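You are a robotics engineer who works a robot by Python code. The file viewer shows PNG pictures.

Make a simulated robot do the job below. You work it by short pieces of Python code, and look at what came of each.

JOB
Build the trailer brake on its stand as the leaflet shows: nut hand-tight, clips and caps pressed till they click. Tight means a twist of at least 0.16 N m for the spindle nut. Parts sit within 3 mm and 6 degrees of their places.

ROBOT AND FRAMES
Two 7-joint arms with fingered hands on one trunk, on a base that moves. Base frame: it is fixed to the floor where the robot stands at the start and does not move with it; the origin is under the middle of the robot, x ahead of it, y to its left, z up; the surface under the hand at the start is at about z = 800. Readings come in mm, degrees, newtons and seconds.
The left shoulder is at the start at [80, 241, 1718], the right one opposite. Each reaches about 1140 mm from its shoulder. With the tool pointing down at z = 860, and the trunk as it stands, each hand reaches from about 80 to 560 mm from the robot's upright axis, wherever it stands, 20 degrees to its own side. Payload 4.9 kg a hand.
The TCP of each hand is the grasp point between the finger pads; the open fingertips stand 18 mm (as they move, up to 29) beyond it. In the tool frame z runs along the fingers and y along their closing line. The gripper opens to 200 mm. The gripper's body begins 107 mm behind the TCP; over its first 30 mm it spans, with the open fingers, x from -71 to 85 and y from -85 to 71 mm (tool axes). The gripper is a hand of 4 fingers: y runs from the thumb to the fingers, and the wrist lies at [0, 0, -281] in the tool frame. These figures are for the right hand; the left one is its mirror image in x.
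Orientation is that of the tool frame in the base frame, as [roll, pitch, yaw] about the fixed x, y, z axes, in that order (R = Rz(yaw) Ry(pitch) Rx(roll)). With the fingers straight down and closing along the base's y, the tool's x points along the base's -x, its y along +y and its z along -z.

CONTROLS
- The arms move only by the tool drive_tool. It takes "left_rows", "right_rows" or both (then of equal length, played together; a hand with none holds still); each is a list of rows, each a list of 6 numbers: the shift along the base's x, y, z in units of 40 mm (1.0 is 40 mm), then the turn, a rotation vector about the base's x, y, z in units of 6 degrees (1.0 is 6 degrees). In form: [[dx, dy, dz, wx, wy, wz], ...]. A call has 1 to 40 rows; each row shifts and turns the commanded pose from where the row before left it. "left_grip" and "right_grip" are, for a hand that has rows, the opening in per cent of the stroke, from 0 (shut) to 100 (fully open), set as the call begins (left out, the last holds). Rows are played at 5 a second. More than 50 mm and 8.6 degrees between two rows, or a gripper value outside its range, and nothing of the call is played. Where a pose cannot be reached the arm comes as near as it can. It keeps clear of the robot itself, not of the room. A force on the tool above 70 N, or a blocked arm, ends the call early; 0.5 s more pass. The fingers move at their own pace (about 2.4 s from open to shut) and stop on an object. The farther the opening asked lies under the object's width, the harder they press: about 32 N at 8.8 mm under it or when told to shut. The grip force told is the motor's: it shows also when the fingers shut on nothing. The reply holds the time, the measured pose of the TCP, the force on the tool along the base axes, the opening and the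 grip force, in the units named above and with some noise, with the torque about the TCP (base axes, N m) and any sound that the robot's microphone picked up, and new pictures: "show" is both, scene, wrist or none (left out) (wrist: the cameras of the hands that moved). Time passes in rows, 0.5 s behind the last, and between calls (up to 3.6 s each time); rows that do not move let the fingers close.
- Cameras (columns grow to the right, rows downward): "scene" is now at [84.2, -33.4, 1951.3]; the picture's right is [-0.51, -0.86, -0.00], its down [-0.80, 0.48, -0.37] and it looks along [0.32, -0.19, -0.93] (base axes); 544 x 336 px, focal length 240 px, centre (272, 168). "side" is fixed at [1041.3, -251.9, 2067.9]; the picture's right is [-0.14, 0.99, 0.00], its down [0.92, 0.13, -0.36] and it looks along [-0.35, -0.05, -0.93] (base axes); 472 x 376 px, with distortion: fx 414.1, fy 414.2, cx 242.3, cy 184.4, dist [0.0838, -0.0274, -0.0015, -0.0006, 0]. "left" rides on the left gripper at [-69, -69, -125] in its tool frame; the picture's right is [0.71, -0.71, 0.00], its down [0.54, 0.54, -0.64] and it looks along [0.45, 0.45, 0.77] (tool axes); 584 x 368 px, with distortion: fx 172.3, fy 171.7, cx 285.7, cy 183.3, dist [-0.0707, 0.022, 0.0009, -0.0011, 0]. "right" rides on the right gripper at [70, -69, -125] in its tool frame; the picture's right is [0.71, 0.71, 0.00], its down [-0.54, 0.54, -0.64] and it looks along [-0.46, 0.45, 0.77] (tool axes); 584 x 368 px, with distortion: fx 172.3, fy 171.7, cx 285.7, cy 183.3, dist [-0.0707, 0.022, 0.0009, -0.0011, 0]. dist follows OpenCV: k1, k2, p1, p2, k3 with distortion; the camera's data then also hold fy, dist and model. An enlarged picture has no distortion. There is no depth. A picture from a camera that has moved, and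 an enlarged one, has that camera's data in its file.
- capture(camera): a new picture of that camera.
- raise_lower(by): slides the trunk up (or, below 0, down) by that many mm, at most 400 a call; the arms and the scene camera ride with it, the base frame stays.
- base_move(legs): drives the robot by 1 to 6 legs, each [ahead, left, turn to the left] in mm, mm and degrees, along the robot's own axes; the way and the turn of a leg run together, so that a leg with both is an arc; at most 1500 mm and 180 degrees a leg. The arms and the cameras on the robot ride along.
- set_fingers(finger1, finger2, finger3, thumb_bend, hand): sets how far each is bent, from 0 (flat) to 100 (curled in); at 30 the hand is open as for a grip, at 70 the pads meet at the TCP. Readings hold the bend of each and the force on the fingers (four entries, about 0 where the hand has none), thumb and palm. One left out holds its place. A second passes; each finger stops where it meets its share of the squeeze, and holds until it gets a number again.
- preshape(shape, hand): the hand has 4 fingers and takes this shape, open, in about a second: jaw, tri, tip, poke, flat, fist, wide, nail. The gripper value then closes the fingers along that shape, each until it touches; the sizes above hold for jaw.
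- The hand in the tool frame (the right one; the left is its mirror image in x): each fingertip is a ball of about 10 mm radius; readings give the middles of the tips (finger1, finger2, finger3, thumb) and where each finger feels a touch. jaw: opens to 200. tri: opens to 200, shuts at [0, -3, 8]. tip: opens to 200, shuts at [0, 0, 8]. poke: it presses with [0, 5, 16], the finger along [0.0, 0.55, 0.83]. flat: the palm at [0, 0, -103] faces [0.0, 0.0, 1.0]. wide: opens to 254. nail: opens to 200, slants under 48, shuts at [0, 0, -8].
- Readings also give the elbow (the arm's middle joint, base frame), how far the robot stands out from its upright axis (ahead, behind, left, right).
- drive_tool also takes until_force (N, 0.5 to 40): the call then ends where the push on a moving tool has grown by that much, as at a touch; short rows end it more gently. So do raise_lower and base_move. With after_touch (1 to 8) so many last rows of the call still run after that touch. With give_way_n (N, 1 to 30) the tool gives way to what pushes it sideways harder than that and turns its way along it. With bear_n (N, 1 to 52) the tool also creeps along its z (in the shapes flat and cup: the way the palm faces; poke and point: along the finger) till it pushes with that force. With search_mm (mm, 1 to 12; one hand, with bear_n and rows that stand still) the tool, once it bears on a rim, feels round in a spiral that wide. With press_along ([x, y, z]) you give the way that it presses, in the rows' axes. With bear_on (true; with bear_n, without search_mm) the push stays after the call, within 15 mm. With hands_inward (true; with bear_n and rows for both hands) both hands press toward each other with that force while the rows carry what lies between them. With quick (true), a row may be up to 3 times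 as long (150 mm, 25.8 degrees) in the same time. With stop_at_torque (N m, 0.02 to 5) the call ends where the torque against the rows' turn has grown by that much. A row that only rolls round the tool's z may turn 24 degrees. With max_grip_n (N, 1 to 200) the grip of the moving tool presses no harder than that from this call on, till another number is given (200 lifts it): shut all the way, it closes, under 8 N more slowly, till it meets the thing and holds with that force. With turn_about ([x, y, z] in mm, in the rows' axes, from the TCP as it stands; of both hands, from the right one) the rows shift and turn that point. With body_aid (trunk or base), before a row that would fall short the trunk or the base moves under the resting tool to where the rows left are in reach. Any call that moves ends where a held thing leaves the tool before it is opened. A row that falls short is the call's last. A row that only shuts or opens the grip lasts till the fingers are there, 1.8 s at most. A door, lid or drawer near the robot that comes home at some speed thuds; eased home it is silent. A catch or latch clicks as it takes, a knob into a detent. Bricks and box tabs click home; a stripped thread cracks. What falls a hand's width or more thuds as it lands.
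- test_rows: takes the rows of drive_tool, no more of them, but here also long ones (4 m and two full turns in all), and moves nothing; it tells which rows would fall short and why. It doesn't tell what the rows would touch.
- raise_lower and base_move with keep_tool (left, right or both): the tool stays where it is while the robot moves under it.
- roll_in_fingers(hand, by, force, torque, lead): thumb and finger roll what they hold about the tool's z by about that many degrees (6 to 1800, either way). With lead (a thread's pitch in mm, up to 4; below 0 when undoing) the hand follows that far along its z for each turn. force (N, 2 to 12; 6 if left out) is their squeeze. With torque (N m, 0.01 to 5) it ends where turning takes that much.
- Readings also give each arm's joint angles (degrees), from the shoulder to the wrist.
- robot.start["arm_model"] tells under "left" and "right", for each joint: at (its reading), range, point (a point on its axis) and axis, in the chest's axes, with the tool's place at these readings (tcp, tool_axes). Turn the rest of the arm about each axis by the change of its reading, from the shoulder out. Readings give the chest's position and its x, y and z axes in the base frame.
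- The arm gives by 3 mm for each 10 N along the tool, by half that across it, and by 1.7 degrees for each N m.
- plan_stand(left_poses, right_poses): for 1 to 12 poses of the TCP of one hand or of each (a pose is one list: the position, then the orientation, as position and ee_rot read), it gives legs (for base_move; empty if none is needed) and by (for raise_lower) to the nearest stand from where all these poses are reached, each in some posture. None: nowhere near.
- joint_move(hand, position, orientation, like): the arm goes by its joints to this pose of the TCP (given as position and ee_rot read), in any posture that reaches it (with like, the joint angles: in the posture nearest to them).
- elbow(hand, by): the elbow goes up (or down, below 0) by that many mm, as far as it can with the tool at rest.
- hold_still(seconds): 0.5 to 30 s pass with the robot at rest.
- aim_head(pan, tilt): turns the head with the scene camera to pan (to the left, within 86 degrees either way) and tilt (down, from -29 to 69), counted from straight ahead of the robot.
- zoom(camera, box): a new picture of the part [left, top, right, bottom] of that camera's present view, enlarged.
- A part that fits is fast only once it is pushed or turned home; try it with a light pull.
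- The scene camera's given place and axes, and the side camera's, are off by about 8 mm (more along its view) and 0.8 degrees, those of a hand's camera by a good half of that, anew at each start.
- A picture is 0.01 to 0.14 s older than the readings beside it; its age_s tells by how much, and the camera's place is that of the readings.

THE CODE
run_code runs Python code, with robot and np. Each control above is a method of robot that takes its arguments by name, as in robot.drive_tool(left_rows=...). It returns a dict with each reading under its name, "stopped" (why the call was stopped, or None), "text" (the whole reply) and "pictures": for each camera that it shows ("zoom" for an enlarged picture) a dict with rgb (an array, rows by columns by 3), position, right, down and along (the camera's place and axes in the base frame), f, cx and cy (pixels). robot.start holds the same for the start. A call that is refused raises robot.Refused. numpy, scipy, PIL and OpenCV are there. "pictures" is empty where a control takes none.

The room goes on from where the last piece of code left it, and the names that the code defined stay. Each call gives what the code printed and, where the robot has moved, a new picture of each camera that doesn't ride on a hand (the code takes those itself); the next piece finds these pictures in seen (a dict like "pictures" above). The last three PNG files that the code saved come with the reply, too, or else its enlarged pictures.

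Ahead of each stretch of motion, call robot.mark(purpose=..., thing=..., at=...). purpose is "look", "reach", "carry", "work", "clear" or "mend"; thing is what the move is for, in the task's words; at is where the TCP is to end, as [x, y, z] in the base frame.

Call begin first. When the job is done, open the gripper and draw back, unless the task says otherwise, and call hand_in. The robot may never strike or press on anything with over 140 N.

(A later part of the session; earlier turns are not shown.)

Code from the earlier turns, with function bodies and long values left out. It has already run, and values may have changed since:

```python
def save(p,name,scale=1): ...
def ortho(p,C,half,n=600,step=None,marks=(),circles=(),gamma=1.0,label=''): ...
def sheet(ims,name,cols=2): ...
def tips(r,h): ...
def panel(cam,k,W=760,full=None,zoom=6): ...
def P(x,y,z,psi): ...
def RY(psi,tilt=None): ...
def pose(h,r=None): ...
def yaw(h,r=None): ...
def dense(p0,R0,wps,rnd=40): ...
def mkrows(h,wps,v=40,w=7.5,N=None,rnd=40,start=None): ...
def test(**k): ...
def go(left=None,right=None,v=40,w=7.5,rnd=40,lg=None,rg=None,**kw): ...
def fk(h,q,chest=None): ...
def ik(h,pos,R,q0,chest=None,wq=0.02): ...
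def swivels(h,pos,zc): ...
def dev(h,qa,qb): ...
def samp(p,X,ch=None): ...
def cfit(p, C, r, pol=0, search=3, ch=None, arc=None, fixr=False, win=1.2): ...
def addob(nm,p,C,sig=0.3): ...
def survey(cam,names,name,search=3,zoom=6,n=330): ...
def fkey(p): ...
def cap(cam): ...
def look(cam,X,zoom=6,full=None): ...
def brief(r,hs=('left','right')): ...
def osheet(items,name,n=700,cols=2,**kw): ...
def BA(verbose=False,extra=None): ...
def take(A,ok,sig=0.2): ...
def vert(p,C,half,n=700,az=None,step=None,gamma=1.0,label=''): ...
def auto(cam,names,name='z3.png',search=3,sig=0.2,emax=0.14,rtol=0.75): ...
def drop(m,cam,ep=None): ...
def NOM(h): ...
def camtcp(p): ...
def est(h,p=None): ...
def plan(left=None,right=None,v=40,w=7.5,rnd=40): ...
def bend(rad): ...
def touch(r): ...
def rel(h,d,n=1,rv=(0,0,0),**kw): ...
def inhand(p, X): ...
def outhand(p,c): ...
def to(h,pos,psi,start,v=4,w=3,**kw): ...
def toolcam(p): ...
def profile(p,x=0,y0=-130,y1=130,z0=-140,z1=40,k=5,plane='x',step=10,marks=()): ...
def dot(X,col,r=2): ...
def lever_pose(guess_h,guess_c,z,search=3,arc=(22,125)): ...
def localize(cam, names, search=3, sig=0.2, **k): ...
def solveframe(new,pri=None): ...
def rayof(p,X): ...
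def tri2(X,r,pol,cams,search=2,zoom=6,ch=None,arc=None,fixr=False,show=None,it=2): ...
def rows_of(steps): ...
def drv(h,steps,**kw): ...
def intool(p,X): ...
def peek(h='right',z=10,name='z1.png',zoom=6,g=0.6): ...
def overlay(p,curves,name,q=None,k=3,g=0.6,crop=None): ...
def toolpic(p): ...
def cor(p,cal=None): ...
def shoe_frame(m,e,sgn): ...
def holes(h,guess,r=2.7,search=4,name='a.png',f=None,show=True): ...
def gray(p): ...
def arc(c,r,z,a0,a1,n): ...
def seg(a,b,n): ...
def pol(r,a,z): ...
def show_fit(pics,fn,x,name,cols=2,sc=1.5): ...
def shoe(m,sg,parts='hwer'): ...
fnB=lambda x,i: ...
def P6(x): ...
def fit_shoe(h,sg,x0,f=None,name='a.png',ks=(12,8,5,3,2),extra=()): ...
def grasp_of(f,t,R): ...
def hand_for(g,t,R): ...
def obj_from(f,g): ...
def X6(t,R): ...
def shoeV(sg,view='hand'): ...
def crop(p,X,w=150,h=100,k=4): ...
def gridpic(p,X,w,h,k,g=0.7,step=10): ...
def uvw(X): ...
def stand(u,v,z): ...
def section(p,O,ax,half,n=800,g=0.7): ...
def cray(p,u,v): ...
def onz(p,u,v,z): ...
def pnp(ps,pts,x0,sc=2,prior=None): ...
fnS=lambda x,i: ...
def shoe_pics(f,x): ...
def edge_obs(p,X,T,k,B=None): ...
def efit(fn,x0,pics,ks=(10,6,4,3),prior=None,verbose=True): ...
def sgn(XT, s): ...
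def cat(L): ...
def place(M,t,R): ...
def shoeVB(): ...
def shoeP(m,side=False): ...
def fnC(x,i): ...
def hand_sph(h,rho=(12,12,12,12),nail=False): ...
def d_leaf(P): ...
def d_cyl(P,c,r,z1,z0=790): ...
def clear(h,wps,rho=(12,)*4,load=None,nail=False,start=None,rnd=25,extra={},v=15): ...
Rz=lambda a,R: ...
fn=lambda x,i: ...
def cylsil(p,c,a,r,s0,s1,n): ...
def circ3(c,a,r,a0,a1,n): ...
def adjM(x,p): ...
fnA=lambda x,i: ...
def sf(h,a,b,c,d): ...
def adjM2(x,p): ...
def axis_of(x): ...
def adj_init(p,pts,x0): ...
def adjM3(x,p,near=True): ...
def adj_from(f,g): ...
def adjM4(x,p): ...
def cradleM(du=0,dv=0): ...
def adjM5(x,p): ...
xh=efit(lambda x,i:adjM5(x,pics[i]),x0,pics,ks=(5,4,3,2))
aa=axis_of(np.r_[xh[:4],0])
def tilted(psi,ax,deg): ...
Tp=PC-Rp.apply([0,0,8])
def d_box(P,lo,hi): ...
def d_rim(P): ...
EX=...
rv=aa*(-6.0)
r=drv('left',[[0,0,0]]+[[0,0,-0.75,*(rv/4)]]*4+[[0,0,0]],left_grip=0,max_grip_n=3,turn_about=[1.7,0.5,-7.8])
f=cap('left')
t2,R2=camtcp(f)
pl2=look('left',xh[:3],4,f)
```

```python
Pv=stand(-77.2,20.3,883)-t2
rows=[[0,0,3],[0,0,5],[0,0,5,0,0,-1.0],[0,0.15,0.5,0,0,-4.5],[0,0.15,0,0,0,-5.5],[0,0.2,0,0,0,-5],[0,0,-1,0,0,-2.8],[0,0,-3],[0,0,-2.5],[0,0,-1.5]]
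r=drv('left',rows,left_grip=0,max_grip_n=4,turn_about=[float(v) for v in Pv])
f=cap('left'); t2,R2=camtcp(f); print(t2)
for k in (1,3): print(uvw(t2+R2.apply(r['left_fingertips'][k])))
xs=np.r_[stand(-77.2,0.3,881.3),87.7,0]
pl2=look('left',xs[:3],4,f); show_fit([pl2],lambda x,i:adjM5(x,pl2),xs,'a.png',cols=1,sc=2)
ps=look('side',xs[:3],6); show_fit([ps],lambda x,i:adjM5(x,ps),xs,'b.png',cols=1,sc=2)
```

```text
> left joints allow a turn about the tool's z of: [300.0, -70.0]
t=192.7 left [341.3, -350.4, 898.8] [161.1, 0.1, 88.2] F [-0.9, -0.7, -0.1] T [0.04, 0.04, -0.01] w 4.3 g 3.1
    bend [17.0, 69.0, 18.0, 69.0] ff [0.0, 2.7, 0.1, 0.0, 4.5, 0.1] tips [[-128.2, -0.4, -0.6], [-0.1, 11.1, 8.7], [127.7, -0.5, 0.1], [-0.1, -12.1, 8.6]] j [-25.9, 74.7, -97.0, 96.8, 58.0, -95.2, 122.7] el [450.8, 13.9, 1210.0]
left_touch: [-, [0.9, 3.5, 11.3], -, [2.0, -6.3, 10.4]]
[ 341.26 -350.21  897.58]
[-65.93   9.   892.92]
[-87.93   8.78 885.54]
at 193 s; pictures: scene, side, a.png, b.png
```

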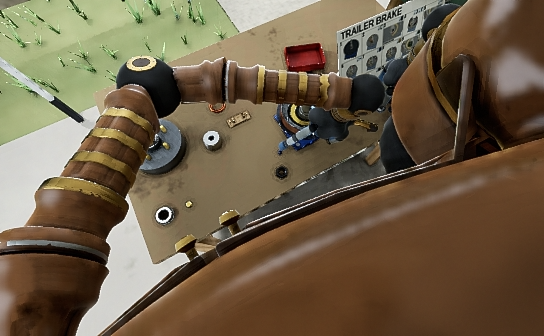

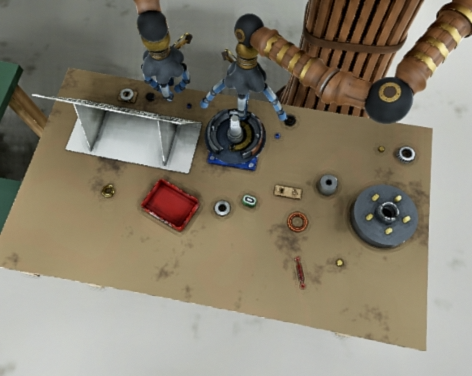

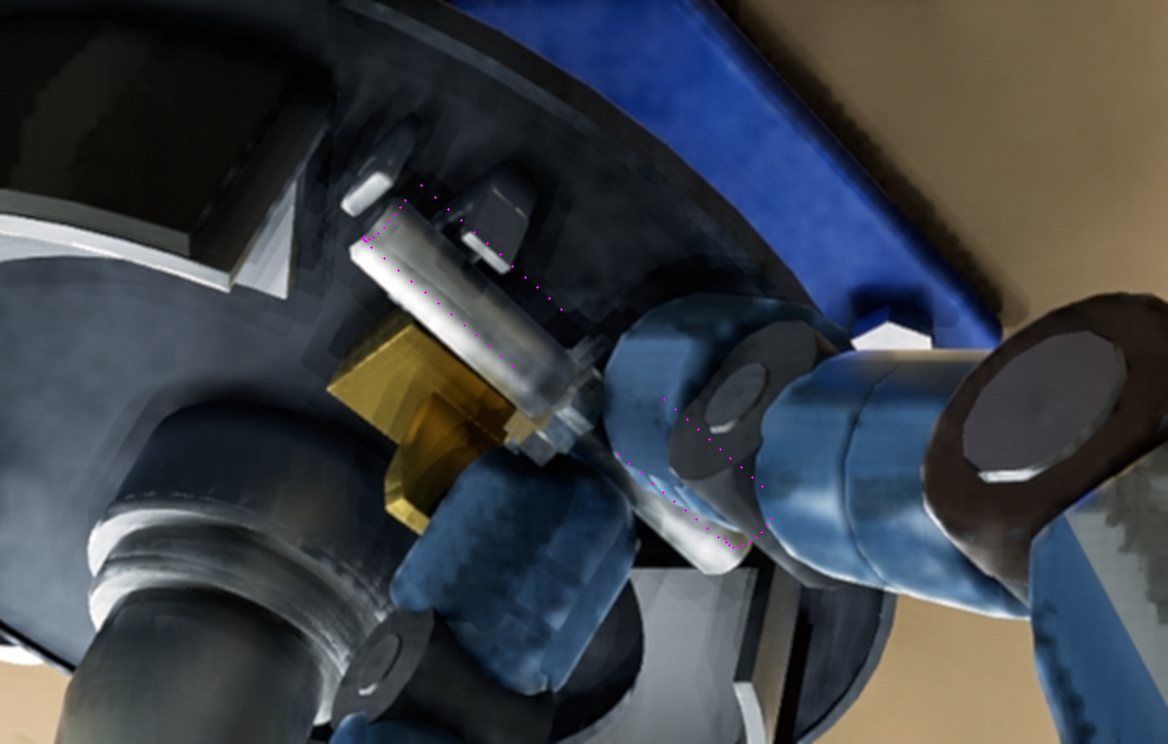

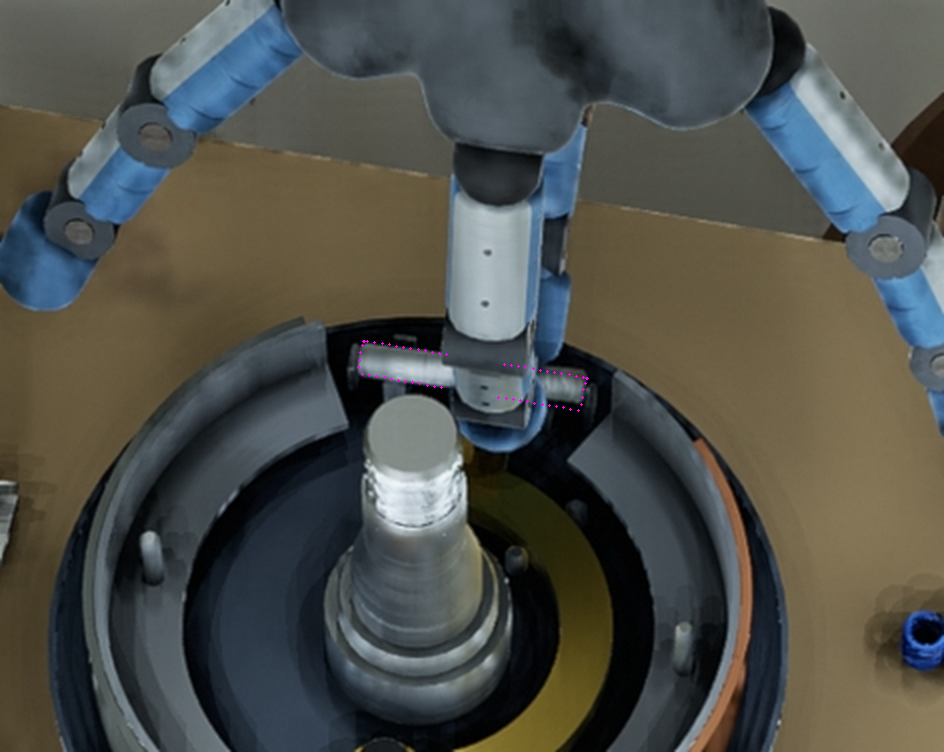

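```python
def adjM6(x,p):
    c=np.array(x[:3]); a=axis_of(x); r=4.5; Lh=31
    if p['cam']=='left': return cat([cylsil(p,c,a,r,-30,-6,14),circ3(c+a*Lh,a,r-0.1,60,200,11),circ3(c-a*Lh,a,r-0.1,20,160,12)])
    return cat([cylsil(p,c,a,r,-30,-8,12),cylsil(p,c,a,r,20,30,8),circ3(c-a*Lh,a,r-0.1,20,160,8),circ3(c+a*Lh,a,r-0.1,20,160,8)])
pics=[pl2,ps]; x0=xs.copy(); x0[2]=885.5; x0[0]+=1
xh2=efit(lambda x,i:adjM6(x,pics[i]),x0,pics,ks=(7,5,4,3,2)); show_fit(pics,lambda x,i:adjM6(x,pics[i]),xh2,'a.png',cols=1,sc=2)
for s in (-31,-20,0,20,31): print(s,uvw(xh2[:3]+axis_of(xh2)*s))
print('left cam: outer prong',uvw(onz(pl2,486/2-.5,252/2-.5,885.2)),'stop',uvw(onz(pl2,367/2-.5,193/2-.5,883.3)))
gridpic(ps,xs[:3],80,40,7,g=0.6).save('b.png')
```

```text
efit [ 344.27 -360.05  884.88   88.29    3.38] med px 0.36 n 105
-31 [-75.52 -31.69 883.05]
-20 [-75.63 -20.71 883.7 ]
0 [-75.84  -0.74 884.88]
20 [-76.04  19.22 886.06]
31 [-76.16  30.2  886.7 ]
left cam: outer prong [-85.67 -21.45 885.2 ] stop [-78.91 -34.21 883.3 ]
at 193 s; pictures: a.png, b.png
```

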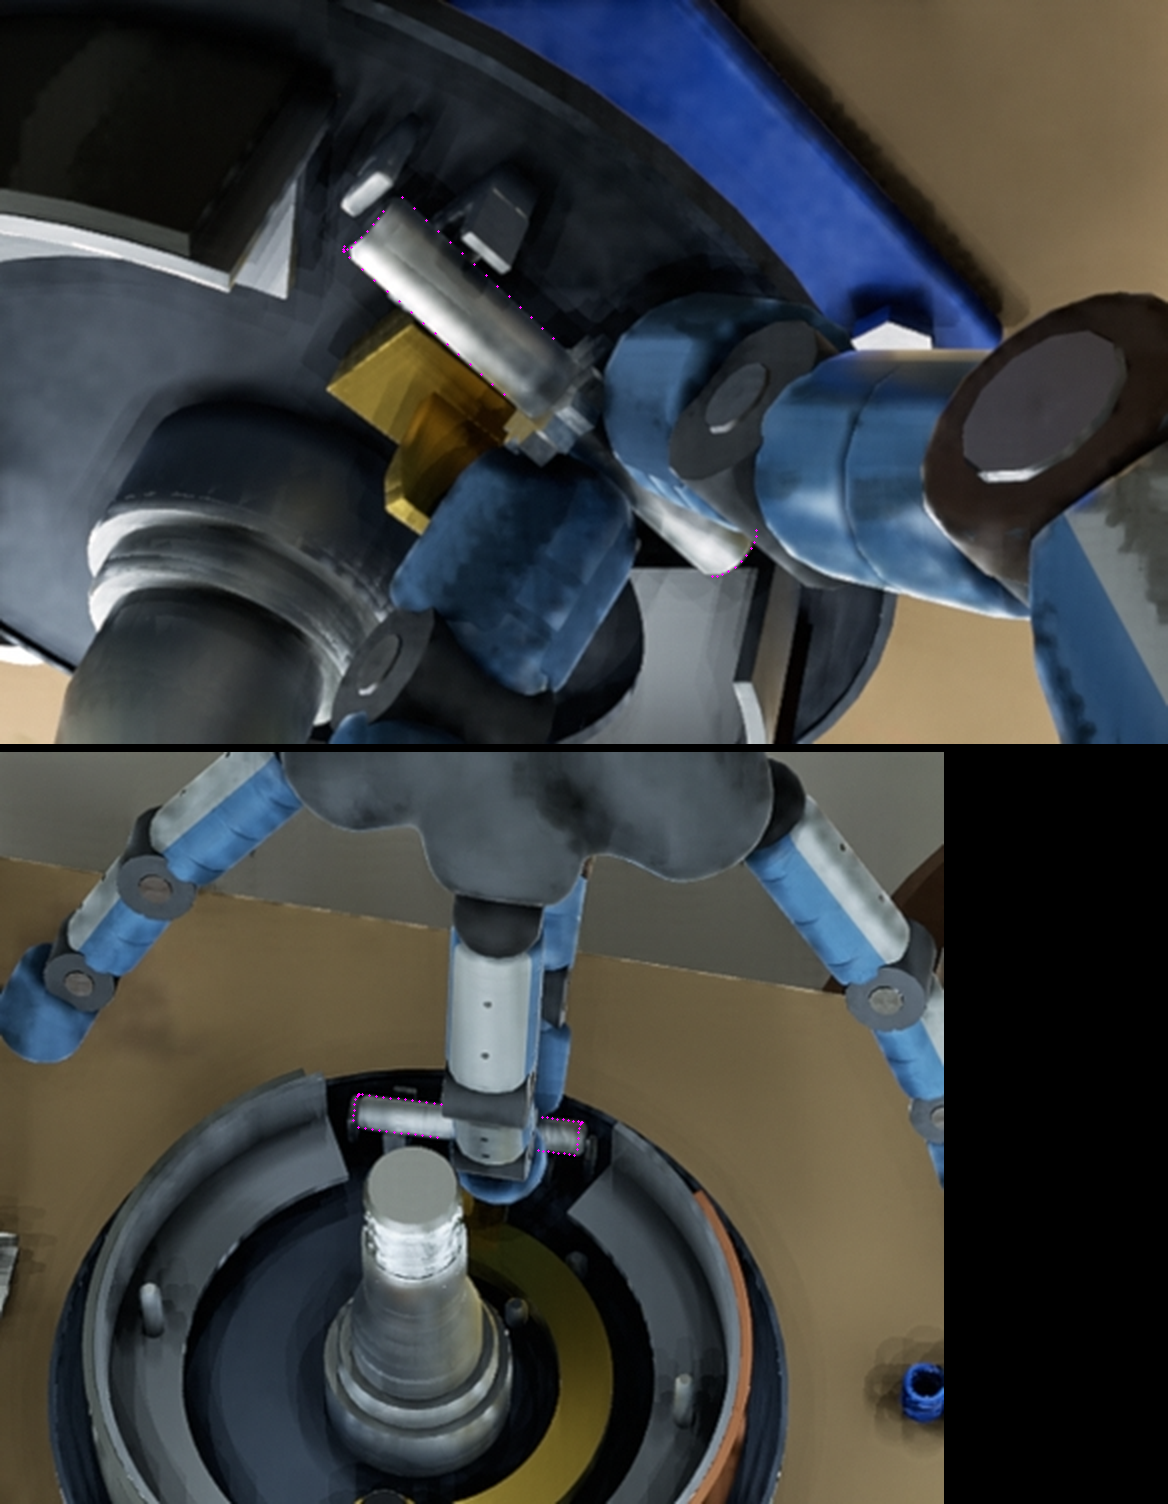

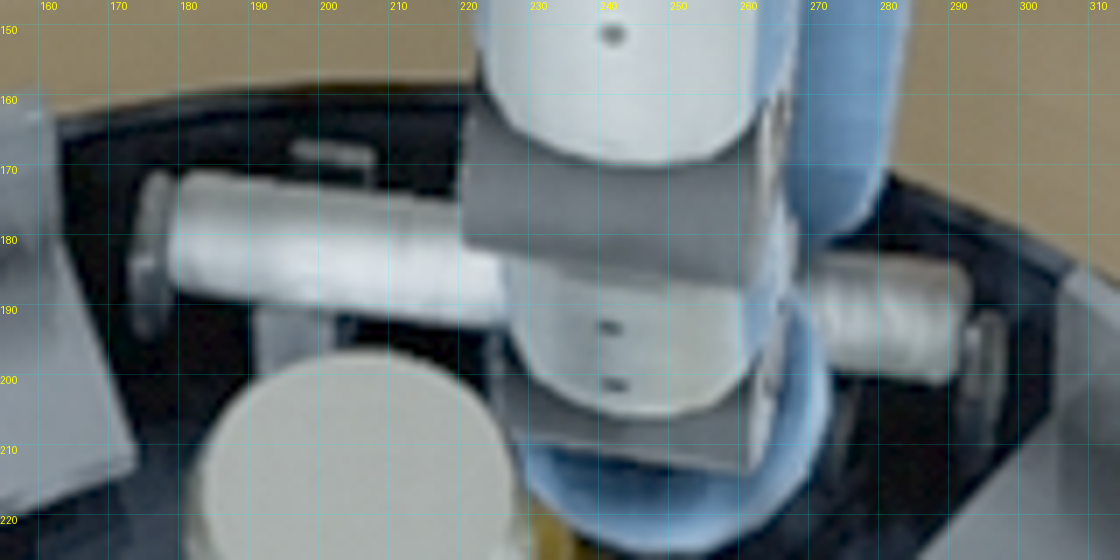

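```python
r=drv('left',[[-0.5,0,-1.2],[-0.4,0,-1.2],[0,0,-0.8]],until_force=3)
r=drv('left',[[0,0,0]]*2,left_grip=6,max_grip_n=200)
f=cap('left'); t2,R2=camtcp(f); print(t2)
pl2=look('left',xs[:3],4,f); ps=look('side',xs[:3],6); pics=[pl2,ps]
xh2=efit(lambda x,i:adjM6(x,pics[i]),xs,pics,ks=(7,5,4,3,2)); show_fit(pics,lambda x,i:adjM6(x,pics[i]),xh2,'a.png',cols=1,sc=2)
for s in (-31,-20,0,20,31): print(s,uvw(xh2[:3]+axis_of(xh2)*s))
SPR=np.array([814,-107,805.8]); p1=look('side',SPR,6); p2=look('scene',SPR,6); osheet([(p1,SPR,55),(p2,SPR,55)],'b.png',n=700)
```

```text
> left joints allow a turn about the tool's z of: [300.0, -70.0]
t=193.7 left [340.0, -349.8, 894.3] [161.2, 0.1, 88.3] F [-0.7, -2.1, 1.1] T [-0.03, 0.02, 0.06] w 3.3 g 3.6
    bend [17.0, 70.0, 17.0, 69.0] ff [0.0, 2.8, 0.0, 0.1, 5.1, 0.0] tips [[-129.0, -0.5, 0.8], [-0.1, 11.1, 8.7], [127.7, -0.5, 0.1], [-0.1, -12.1, 8.6]] j [-25.9, 74.4, -97.2, 96.8, 57.7, -95.0, 122.8] el [444.4, 18.6, 1205.8]
left_touch: [-, [-0.2, 4.3, 11.3], -, [3.5, -6.4, 10.1]]
  > left joints allow a turn about the tool's z of: [300.0, -70.0]
t=194.9 left [341.2, -348.6, 893.3] [161.2, 0.1, 87.9] F [-0.3, 0.1, 0.4] T [-0.01, 0.0, 0.01] w 12.5 g 0.0
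    bend [17.0, 68.0, 17.0, 67.0] ff [0.0, 0.2, 0.0, 0.1, 0.1, 0.0] tips [[-129.0, -0.5, 0.8], [0.3, 15.7, 7.7], [127.7, -0.5, 0.1], [0.2, -16.1, 7.0]] j [-25.8, 74.4, -97.3, 96.8, 57.7, -94.8, 122.3] el [451.6, 20.4, 1206.5]
[ 340.45 -350.    893.2 ]
efit [ 342.72 -358.75  879.87   87.88   -0.23] med px 0.21 n 99
-31 [-77.35 -30.51 879.99]
-20 [-77.38 -19.51 879.94]
0 [-77.44   0.49 879.87]
20 [-77.51  20.49 879.79]
31 [-77.54  31.49 879.74]
at 195 s; pictures: scene, side, a.png, b.png
```

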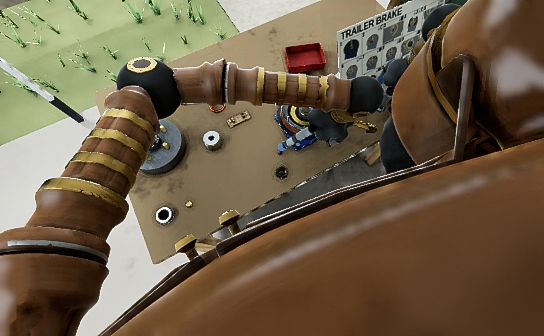

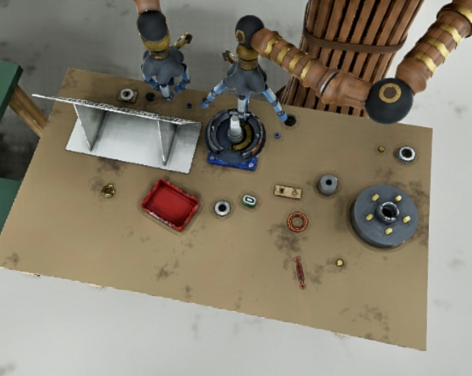

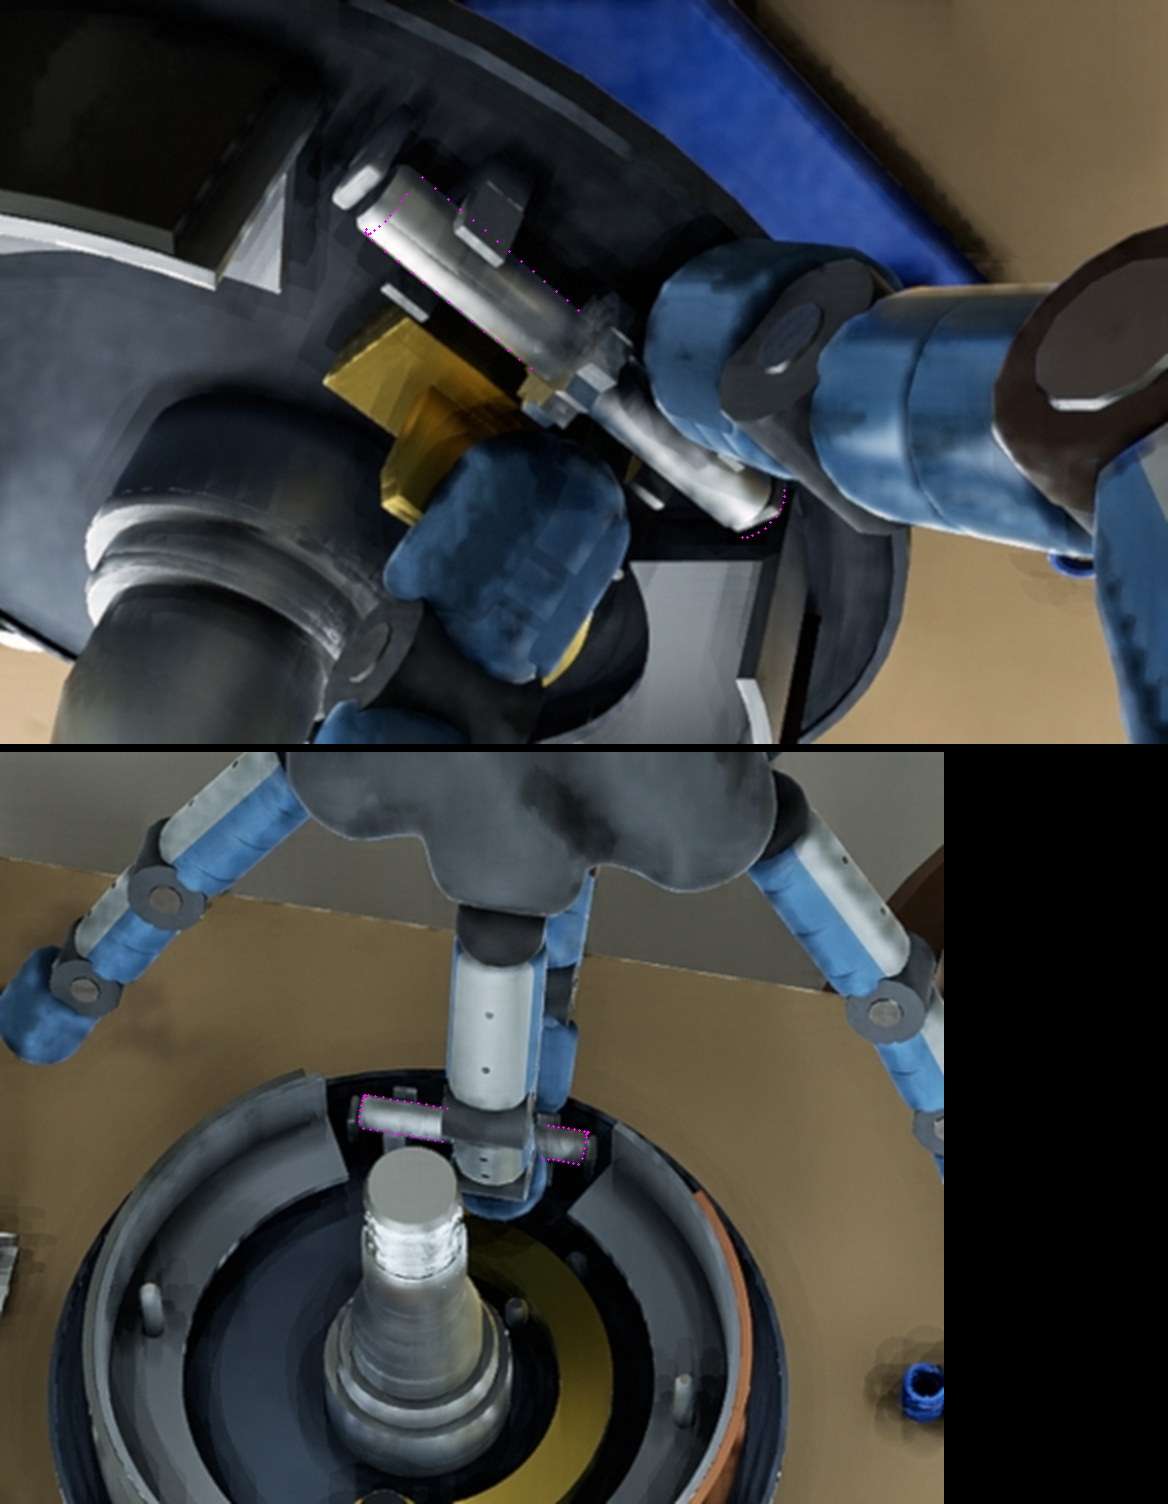

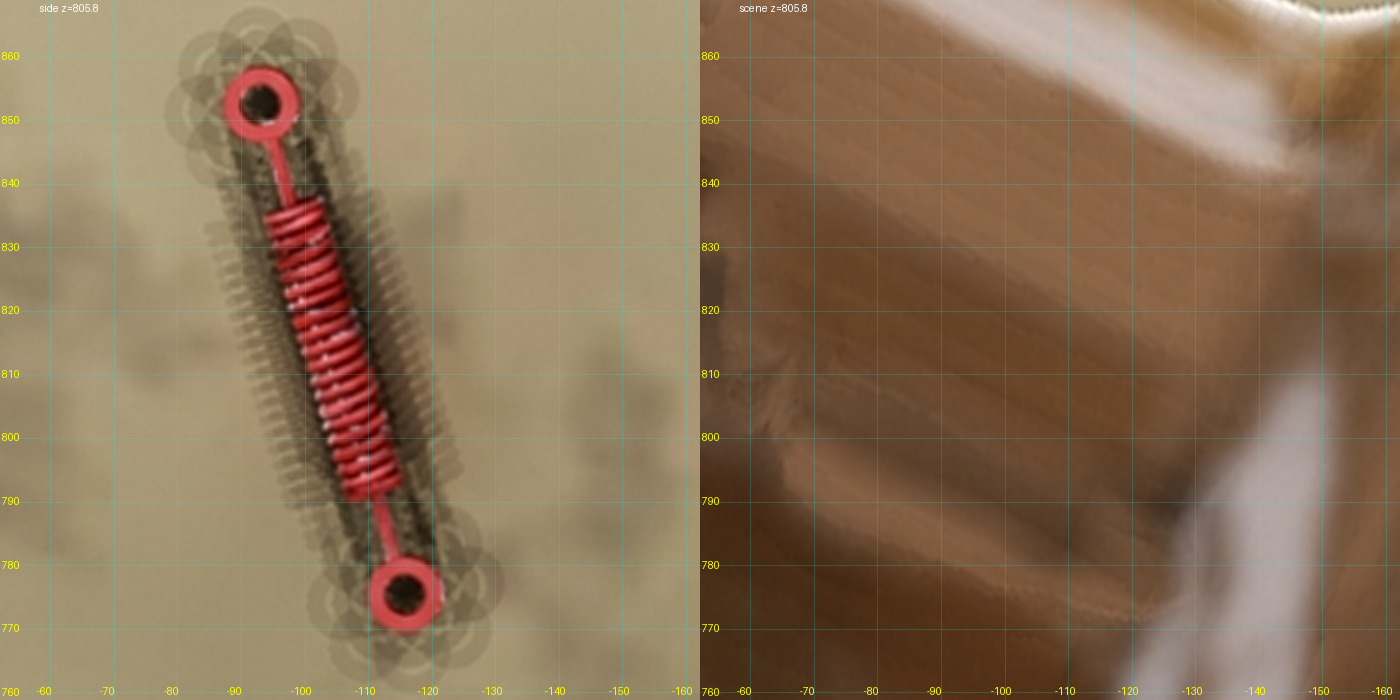

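```python
p1=look('side',SPR,6)
E1,r1,e1=cfit(p1,[775.5,-115.5,806.3],3.1,1,2); E2,r2,e2=cfit(p1,[852.6,-93,806.3],3.1,1,2); print(E1,r1,e1,E2,r2,e2,np.linalg.norm(E1-E2))
SC=(E1+E2)/2; sa=(E1-E2)/np.linalg.norm(E1-E2); print(SC,np.degrees(np.arctan2(sa[1],sa[0])))
fs=cap('side')
for u,v in ((300,326),(200,307),(400,345)): print('table edge',onz(fs,u,v,800.7))
for u,v in ((166,167),(88,152)): print('gusset foot',onz(fs,u,v,803))
GS=SC+sa*17; GS[2]=802; psiS=np.degrees(np.arctan2(sa[1],sa[0]))+180+12; psiS=(psiS+180)%360-180; print(GS,psiS)
cur=est('left')
wp1=[(cur[0]+[-4,0,35],cur[1]),([350,-320,1005],RY(82))]
clear('left',wp1,rho=(146,17,146,17),start=cur,rnd=15,extra={'rh':EX['rh']})
wp2=[([520,-230,1000],RY(62)),(GS+[0,0,40],RY(psiS))]
clear('left',wp2,rho=(146,110,146,110),start=(np.array([350,-320,1005.]),RY(82)),rnd=40)
test(left=wp1+wp2+[(GS,RY(psiS))],rnd=15)
```

```text
[ 775.54 -115.67  806.3 ] 3.2445088456693445 0.04018587060621294 [852.56 -92.92 806.3 ] 3.2202551859176216 0.061665646686056154 80.3155665720246
[ 814.05 -104.29  806.3 ] -163.54990458287807
table edge [965.25 -89.76 800.7 ]
table edge [ 956.47 -384.62  800.7 ]
table edge [971.04 191.92 800.7 ]
gusset foot [ 534.72 -577.73  803.  ]
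gusset foot [ 520.31 -843.81  803.  ]
[ 797.75 -109.11  802.  ] 28.45009541712193
('hand', 'leaf') 59.4 tcp [ 341. -349.  893.] pt [-146.    0.  -13.]
('hand', 'spindle') 15.8 tcp [ 341. -349.  893.] pt [  0.  58. -50.]
('hand', 'shoes') 11.3 tcp [ 341. -349.  893.] pt [ 0. 17.  8.]
('hand', 'pins') 71.6 tcp [ 341. -349.  893.] pt [  0.  29. -13.]
('hand', 'rh') 19.1 tcp [ 338. -349.  919.] pt [-146.    0.  -13.]
('hand', 'leaf') 100.0 tcp [ 428. -279. 1003.] pt [-146.    0.  -13.]
('hand', 'spindle') 20.3 tcp [ 506. -237.  999.] pt [-146.    0.  -13.]
('hand', 'shoes') 53.4 tcp [ 618. -188.  945.] pt [-146.    0.  -13.]
('hand', 'pins') 68.0 tcp [ 605. -193.  951.] pt [-146.    0.  -13.]
20 rows: every row is in reach
left fingertips at the last pose, as now bent (base frame): [[685.0, -171.0, 802.0], [805.0, -123.0, 794.0], [911.0, -48.0, 802.0], [791.0, -95.0, 794.0]]
at 195 s; pictures: scene, side, 1068_zoom.png
```

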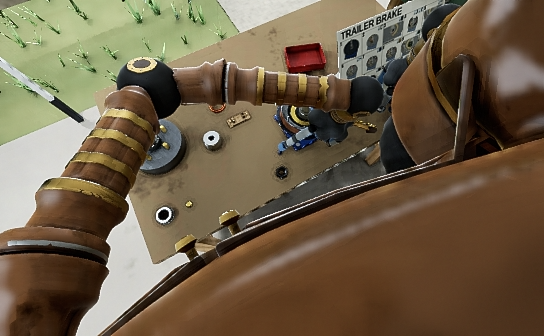

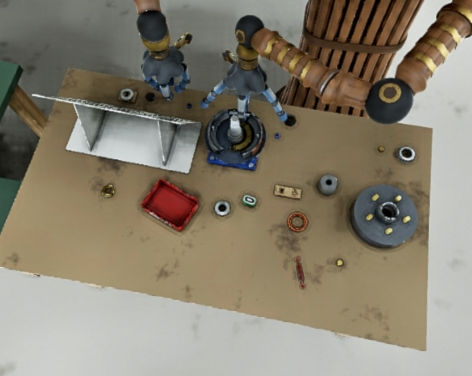

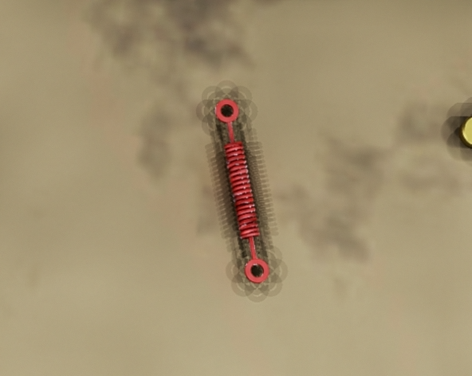

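```python
robot.mark(purpose='clear',thing='adjuster',at=[350,-320,1005])
r=go(left=wp1,rnd=15,v=30,w=6)
robot.mark(purpose='reach',thing='red return spring',at=[float(v) for v in GS])
r=brief(robot.preshape(shape='nail',hand='left'),['left'])
r=go(left=wp2,rnd=40,lg=10.5)
f=cap('left'); t2,R2=camtcp(f); print(t2)
ps=look('side',stand(-60,0,882),6); pf=look('scene',stand(-60,0,882),6)
sheet([gridpic(ps,stand(-65,0,882),100,66,3,g=0.7,step=1000),gridpic(pf,stand(-65,0,882),100,66,3,g=0.7,step=1000)],'a.png',2)
pl2=look('left',SC,2.5,f); sheet([ortho(pl2,SC,55,700,circles=[(E1,3.2),(E2,3.2)],marks=[np.r_[GS[:2],806]])],'b.png',1); save(f,'c.png',2)
```

```text
> left joints allow a turn about the tool's z of: [280.0, -70.0]
t=196.8 left [351.3, -320.2, 1004.9] [179.9, 0.1, 82.2] F [0.2, -1.0, 0.0] T [0.0, -0.04, -0.01] w 12.7 g 0.0
    bend [0.0, 67.0, 0.0, 67.0] ff [0.0, 0.1, 0.0, 0.0, 0.1, 0.0] tips [[-145.5, 0.1, -14.0], [0.3, 15.9, 8.6], [145.3, -0.2, -12.8], [0.2, -16.1, 7.0]] j [-17.5, 76.8, -83.6, 98.9, 77.7, -98.0, 106.9] el [484.7, 69.8, 1235.9]
t=197.7 left [351.4, -320.1, 1004.9] [179.8, 0.1, 82.2] F [0.3, -1.1, 0.1] T [0.01, 0.02, 0.0] w 188.6 g 0.0
    bend [0.0, 31.0, 0.0, 32.0] ff [0.0, 0.1, 0.0, 0.0, 0.1, 0.0] tips [[-145.5, 0.1, -14.0], [0.1, 106.7, 10.1], [145.3, -0.2, -12.8], [0.0, -105.1, 9.4]] j [-17.5, 76.9, -83.6, 98.9, 77.7, -98.1, 106.9] el [484.7, 69.8, 1235.9]
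  > left joints allow a turn about the tool's z of: [160.0, -180.0]
t=201.5 left [797.5, -109.5, 842.9] [-179.8, 0.2, 28.1] F [-0.1, -0.5, 1.3] T [0.03, -0.03, -0.01] w 22.9 g 0.1
    bend [0.0, 73.0, 0.0, 60.0] ff [0.0, 0.0, 0.0, 0.0, 0.1, 0.0] tips [[-144.1, 0.2, -12.0], [-0.2, 17.2, -10.1], [143.5, 0.1, -12.5], [-0.2, -20.6, -9.5]] j [-3.0, 74.5, -90.7, 46.3, 79.2, -79.1, -11.4] el [507.8, 176.5, 1212.5]
[ 797.26 -109.86  842.42]
at 201 s; pictures: scene, side, a.png, b.png, c.png
```

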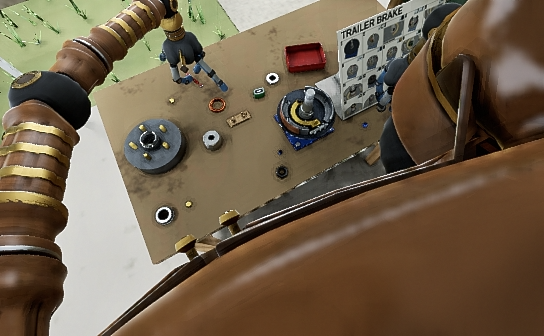

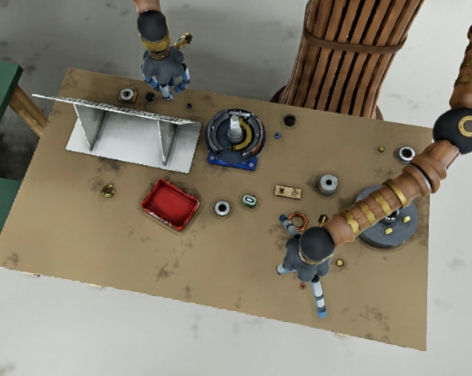

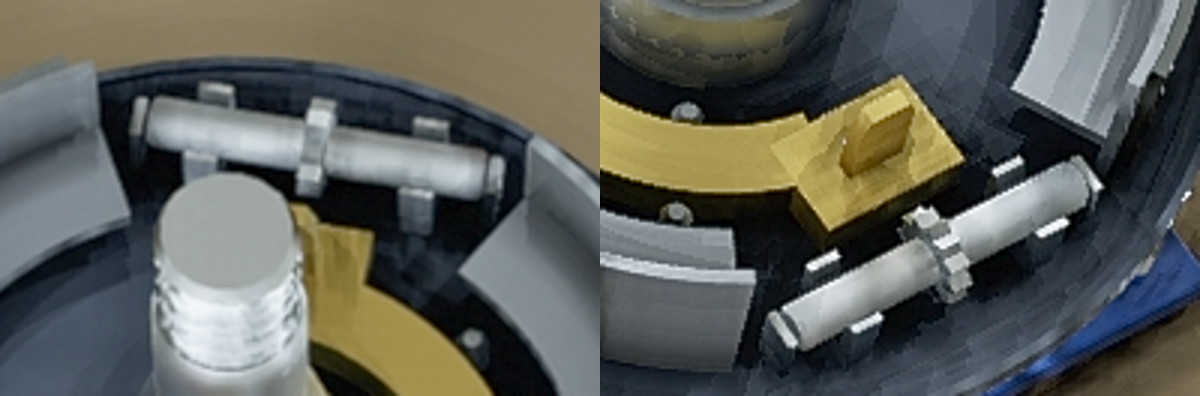

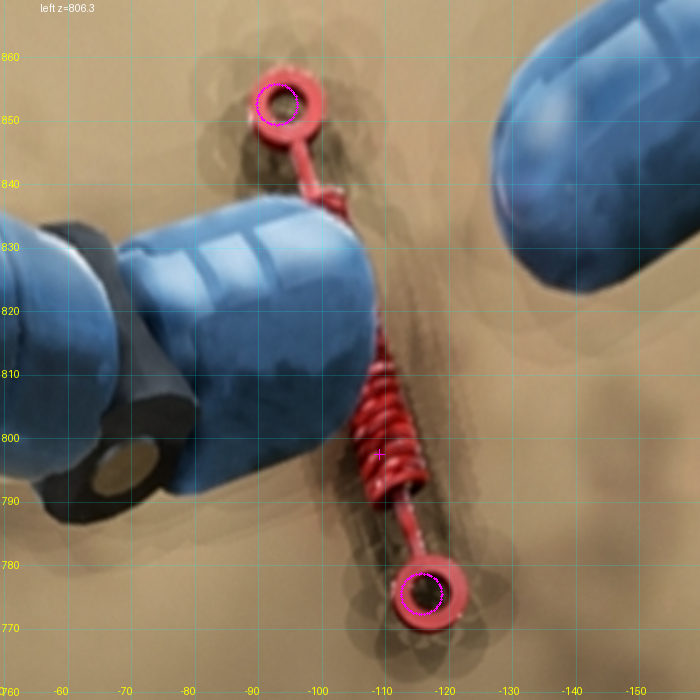

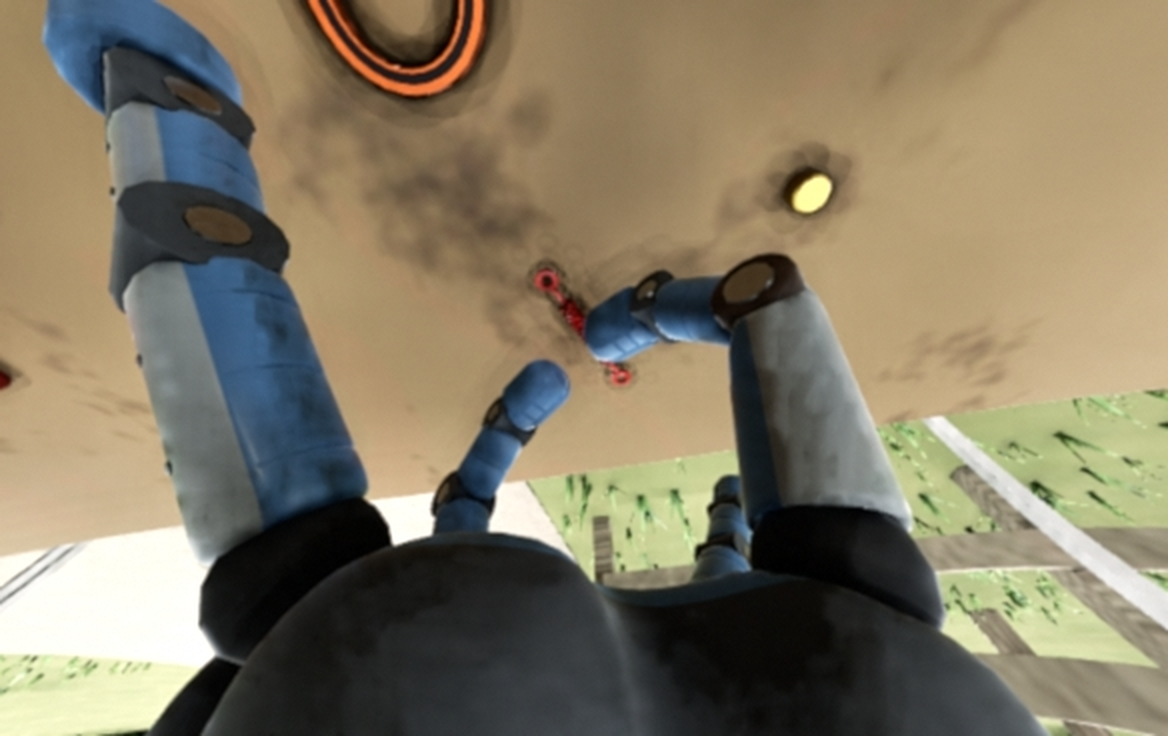

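```python
def tool_on_plane(p,u,v,axis,val):
    t2,R2=camtcp(p); o,d=cray(p,u,v); o=R2.inv().apply(o-t2); d=R2.inv().apply(d); return o+d*(val-o[axis])/d[axis]
for xv in (-11,-12): print('thumb k1',tool_on_plane(f,746/2-.25,283/2-.25,0,xv),'k2',tool_on_plane(f,648/2-.25,288/2-.25,0,xv))
print('f1 k1',tool_on_plane(f,217/2,225/2,1,-11),'k2',tool_on_plane(f,191/2,96/2,1,-11))
print('thumb k1 outer',tool_on_plane(f,790/2,262/2,0,-11), tool_on_plane(f,712/2,305/2,0,-11))
e1,_,_=cfit(look('left',E1,6,f),E1,3.2,1,3); e2,_,_=cfit(look('left',E2,6,f),E2,3.2,1,3); print(e1,e2,np.linalg.norm(e1-e2))
```

```text
thumb k1 [-11.   -72.71 -48.17] k2 [-11.   -48.33 -17.69]
thumb k1 [-12.   -72.65 -49.53] k2 [-12.   -48.69 -19.59]
f1 k1 [-100.83  -11.    -64.94] k2 [-126.    -11.    -35.32]
thumb k1 outer [-11.   -82.65 -51.58] [-11.   -63.2  -47.82]
[ 776.14 -117.03  806.3 ] [853.02 -94.46 806.3 ] 80.13141917178011
at 201 s; pictures: 1086_zoom.png, 1087_zoom.png
```

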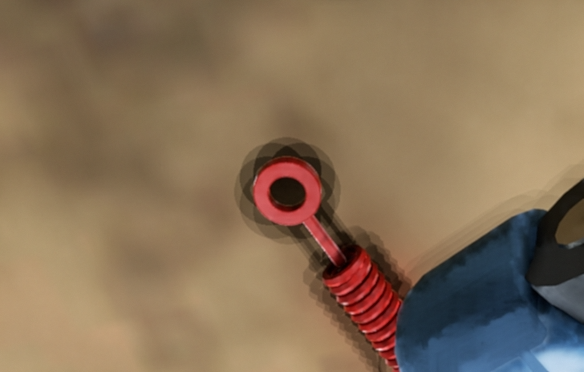

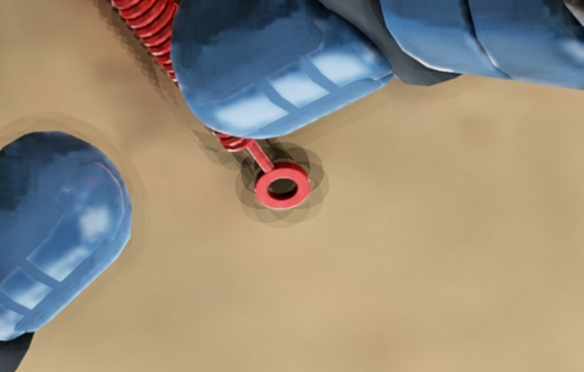

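```python
r=drv('left',[[0.5,-0.35,-6],[0.5,-0.35,-10],[0,0,-10],[0,0,-7],[0,0,-3.5]],until_force=3)
r=drv('left',[[0,0,0]]*3,bear_n=3)
f=cap('left'); print(camtcp(f)[0]); p=look('left',GS+[0,0,4],4,f); save(p,'a.png',2)
```

```text
> left joints allow a turn about the tool's z of: [150.0, -190.0]
t=203.5 left [797.9, -109.2, 805.5] [-179.8, 0.0, 28.3] F [0.4, -0.5, -0.7] T [-0.01, 0.05, -0.02] w 20.8 g 0.2
    bend [0.0, 72.0, 0.0, 61.0] ff [0.1, 0.0, 0.1, 0.0, 0.0, 0.0] tips [[-146.2, 0.8, -14.1], [0.3, 20.2, -7.8], [145.8, -0.4, -13.3], [0.3, -19.7, -7.6]] j [-5.2, 71.9, -90.1, 41.2, 77.9, -76.5, -13.9] el [497.9, 163.6, 1194.6]
  > left joints allow a turn about the tool's z of: [150.0, -190.0]
t=204.4 left [797.8, -109.1, 802.6] [-179.8, 0.1, 28.2] F [-0.3, -0.5, 0.4] T [0.02, 0.02, 0.01] w 20.8 g 0.0
    bend [0.0, 72.0, 0.0, 61.0] ff [0.0, 0.0, 0.0, 0.0, 0.1, 0.0] tips [[-146.2, 0.8, -14.1], [0.3, 20.2, -7.8], [145.8, -0.4, -13.3], [0.3, -19.7, -7.6]] j [-5.4, 71.7, -90.1, 40.8, 77.8, -76.3, -14.1] el [499.4, 159.8, 1188.5]
[ 796.09 -108.02  802.36]
at 204 s; pictures: scene, side, a.png
```

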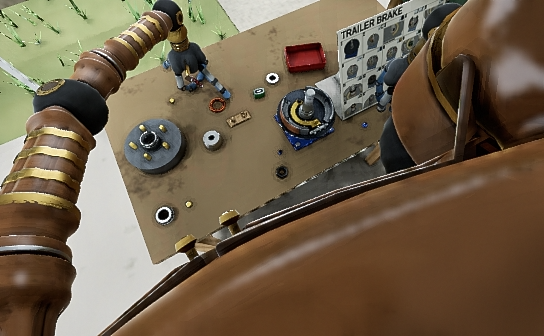

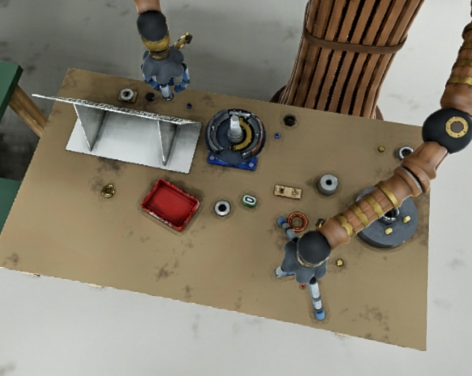

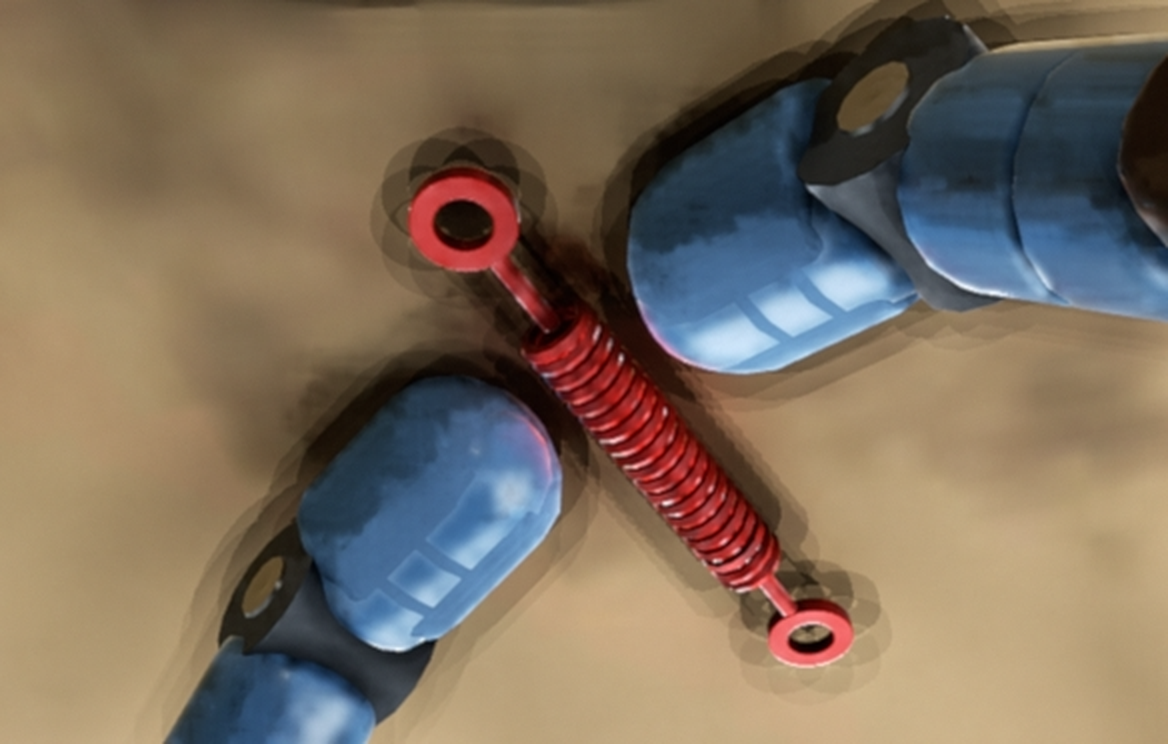

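```python
def eyes(h,f,g1,g2):
    a,_,ea=cfit(look(h,g1,6,f),g1,3.2,1,3); b,_,eb=cfit(look(h,g2,6,f),g2,3.2,1,3); return a,b
e1,e2=eyes('left',f,E1,E2); print(intool(f,e1),intool(f,e2),np.linalg.norm(e1-e2))
r=drv('left',[[0,0,0]]*3,bear_n=3)
r=drv('left',[[0,0,0]]*4,left_grip=0,max_grip_n=5,bear_n=3)
f=cap('left'); print(camtcp(f)[0]); p=look('left',GS+[0,0,4],4,f); save(p,'a.png',2)
```

```text
[-22.39  -3.68  -3.88] [56.19 12.77 -4.11] 80.28384089483792
  > left joints allow a turn about the tool's z of: [150.0, -190.0]
t=205.2 left [798.1, -109.9, 801.9] [-179.7, 0.1, 28.2] F [-1.6, 0.7, 4.1] T [0.01, 0.0, 0.02] w 21.1 g 0.1
    bend [0.0, 72.0, 0.0, 61.0] ff [0.0, 0.8, 0.0, 0.0, 1.8, 0.1] tips [[-146.2, 0.8, -14.1], [0.3, 20.2, -7.8], [145.8, -0.4, -13.3], [0.3, -19.7, -7.6]] j [-5.8, 71.6, -89.9, 40.1, 77.9, -76.2, -14.4] el [499.0, 154.1, 1188.4]
left_touch: [-, [-0.4, 19.4, 0.6], -, [0.4, -19.8, 0.7]]
  > left joints allow a turn about the tool's z of: [150.0, -190.0]
t=206.5 left [798.9, -109.2, 800.6] [-179.8, 0.1, 28.2] F [-0.1, 1.3, 3.3] T [0.0, -0.04, -0.02] w 8.5 g 5.2
    bend [9.0, 74.0, 0.0, 63.0] ff [1.4, 2.3, 1.5, 0.0, 2.4, 0.0] tips [[-138.7, 0.3, -8.4], [-0.3, 12.5, -9.2], [139.7, -1.0, -8.1], [-0.8, -12.3, -8.2]] j [-5.6, 71.5, -89.9, 40.3, 77.8, -76.2, -14.3] el [498.1, 155.1, 1191.4]
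left_touch: [[-138.8, -0.4, 0.7], [0.3, 4.9, -5.9], [139.6, 0.6, 0.0], [-0.9, -4.4, -5.9]]
[ 797.9  -108.68  800.39]
at 207 s; pictures: scene, side, a.png
```

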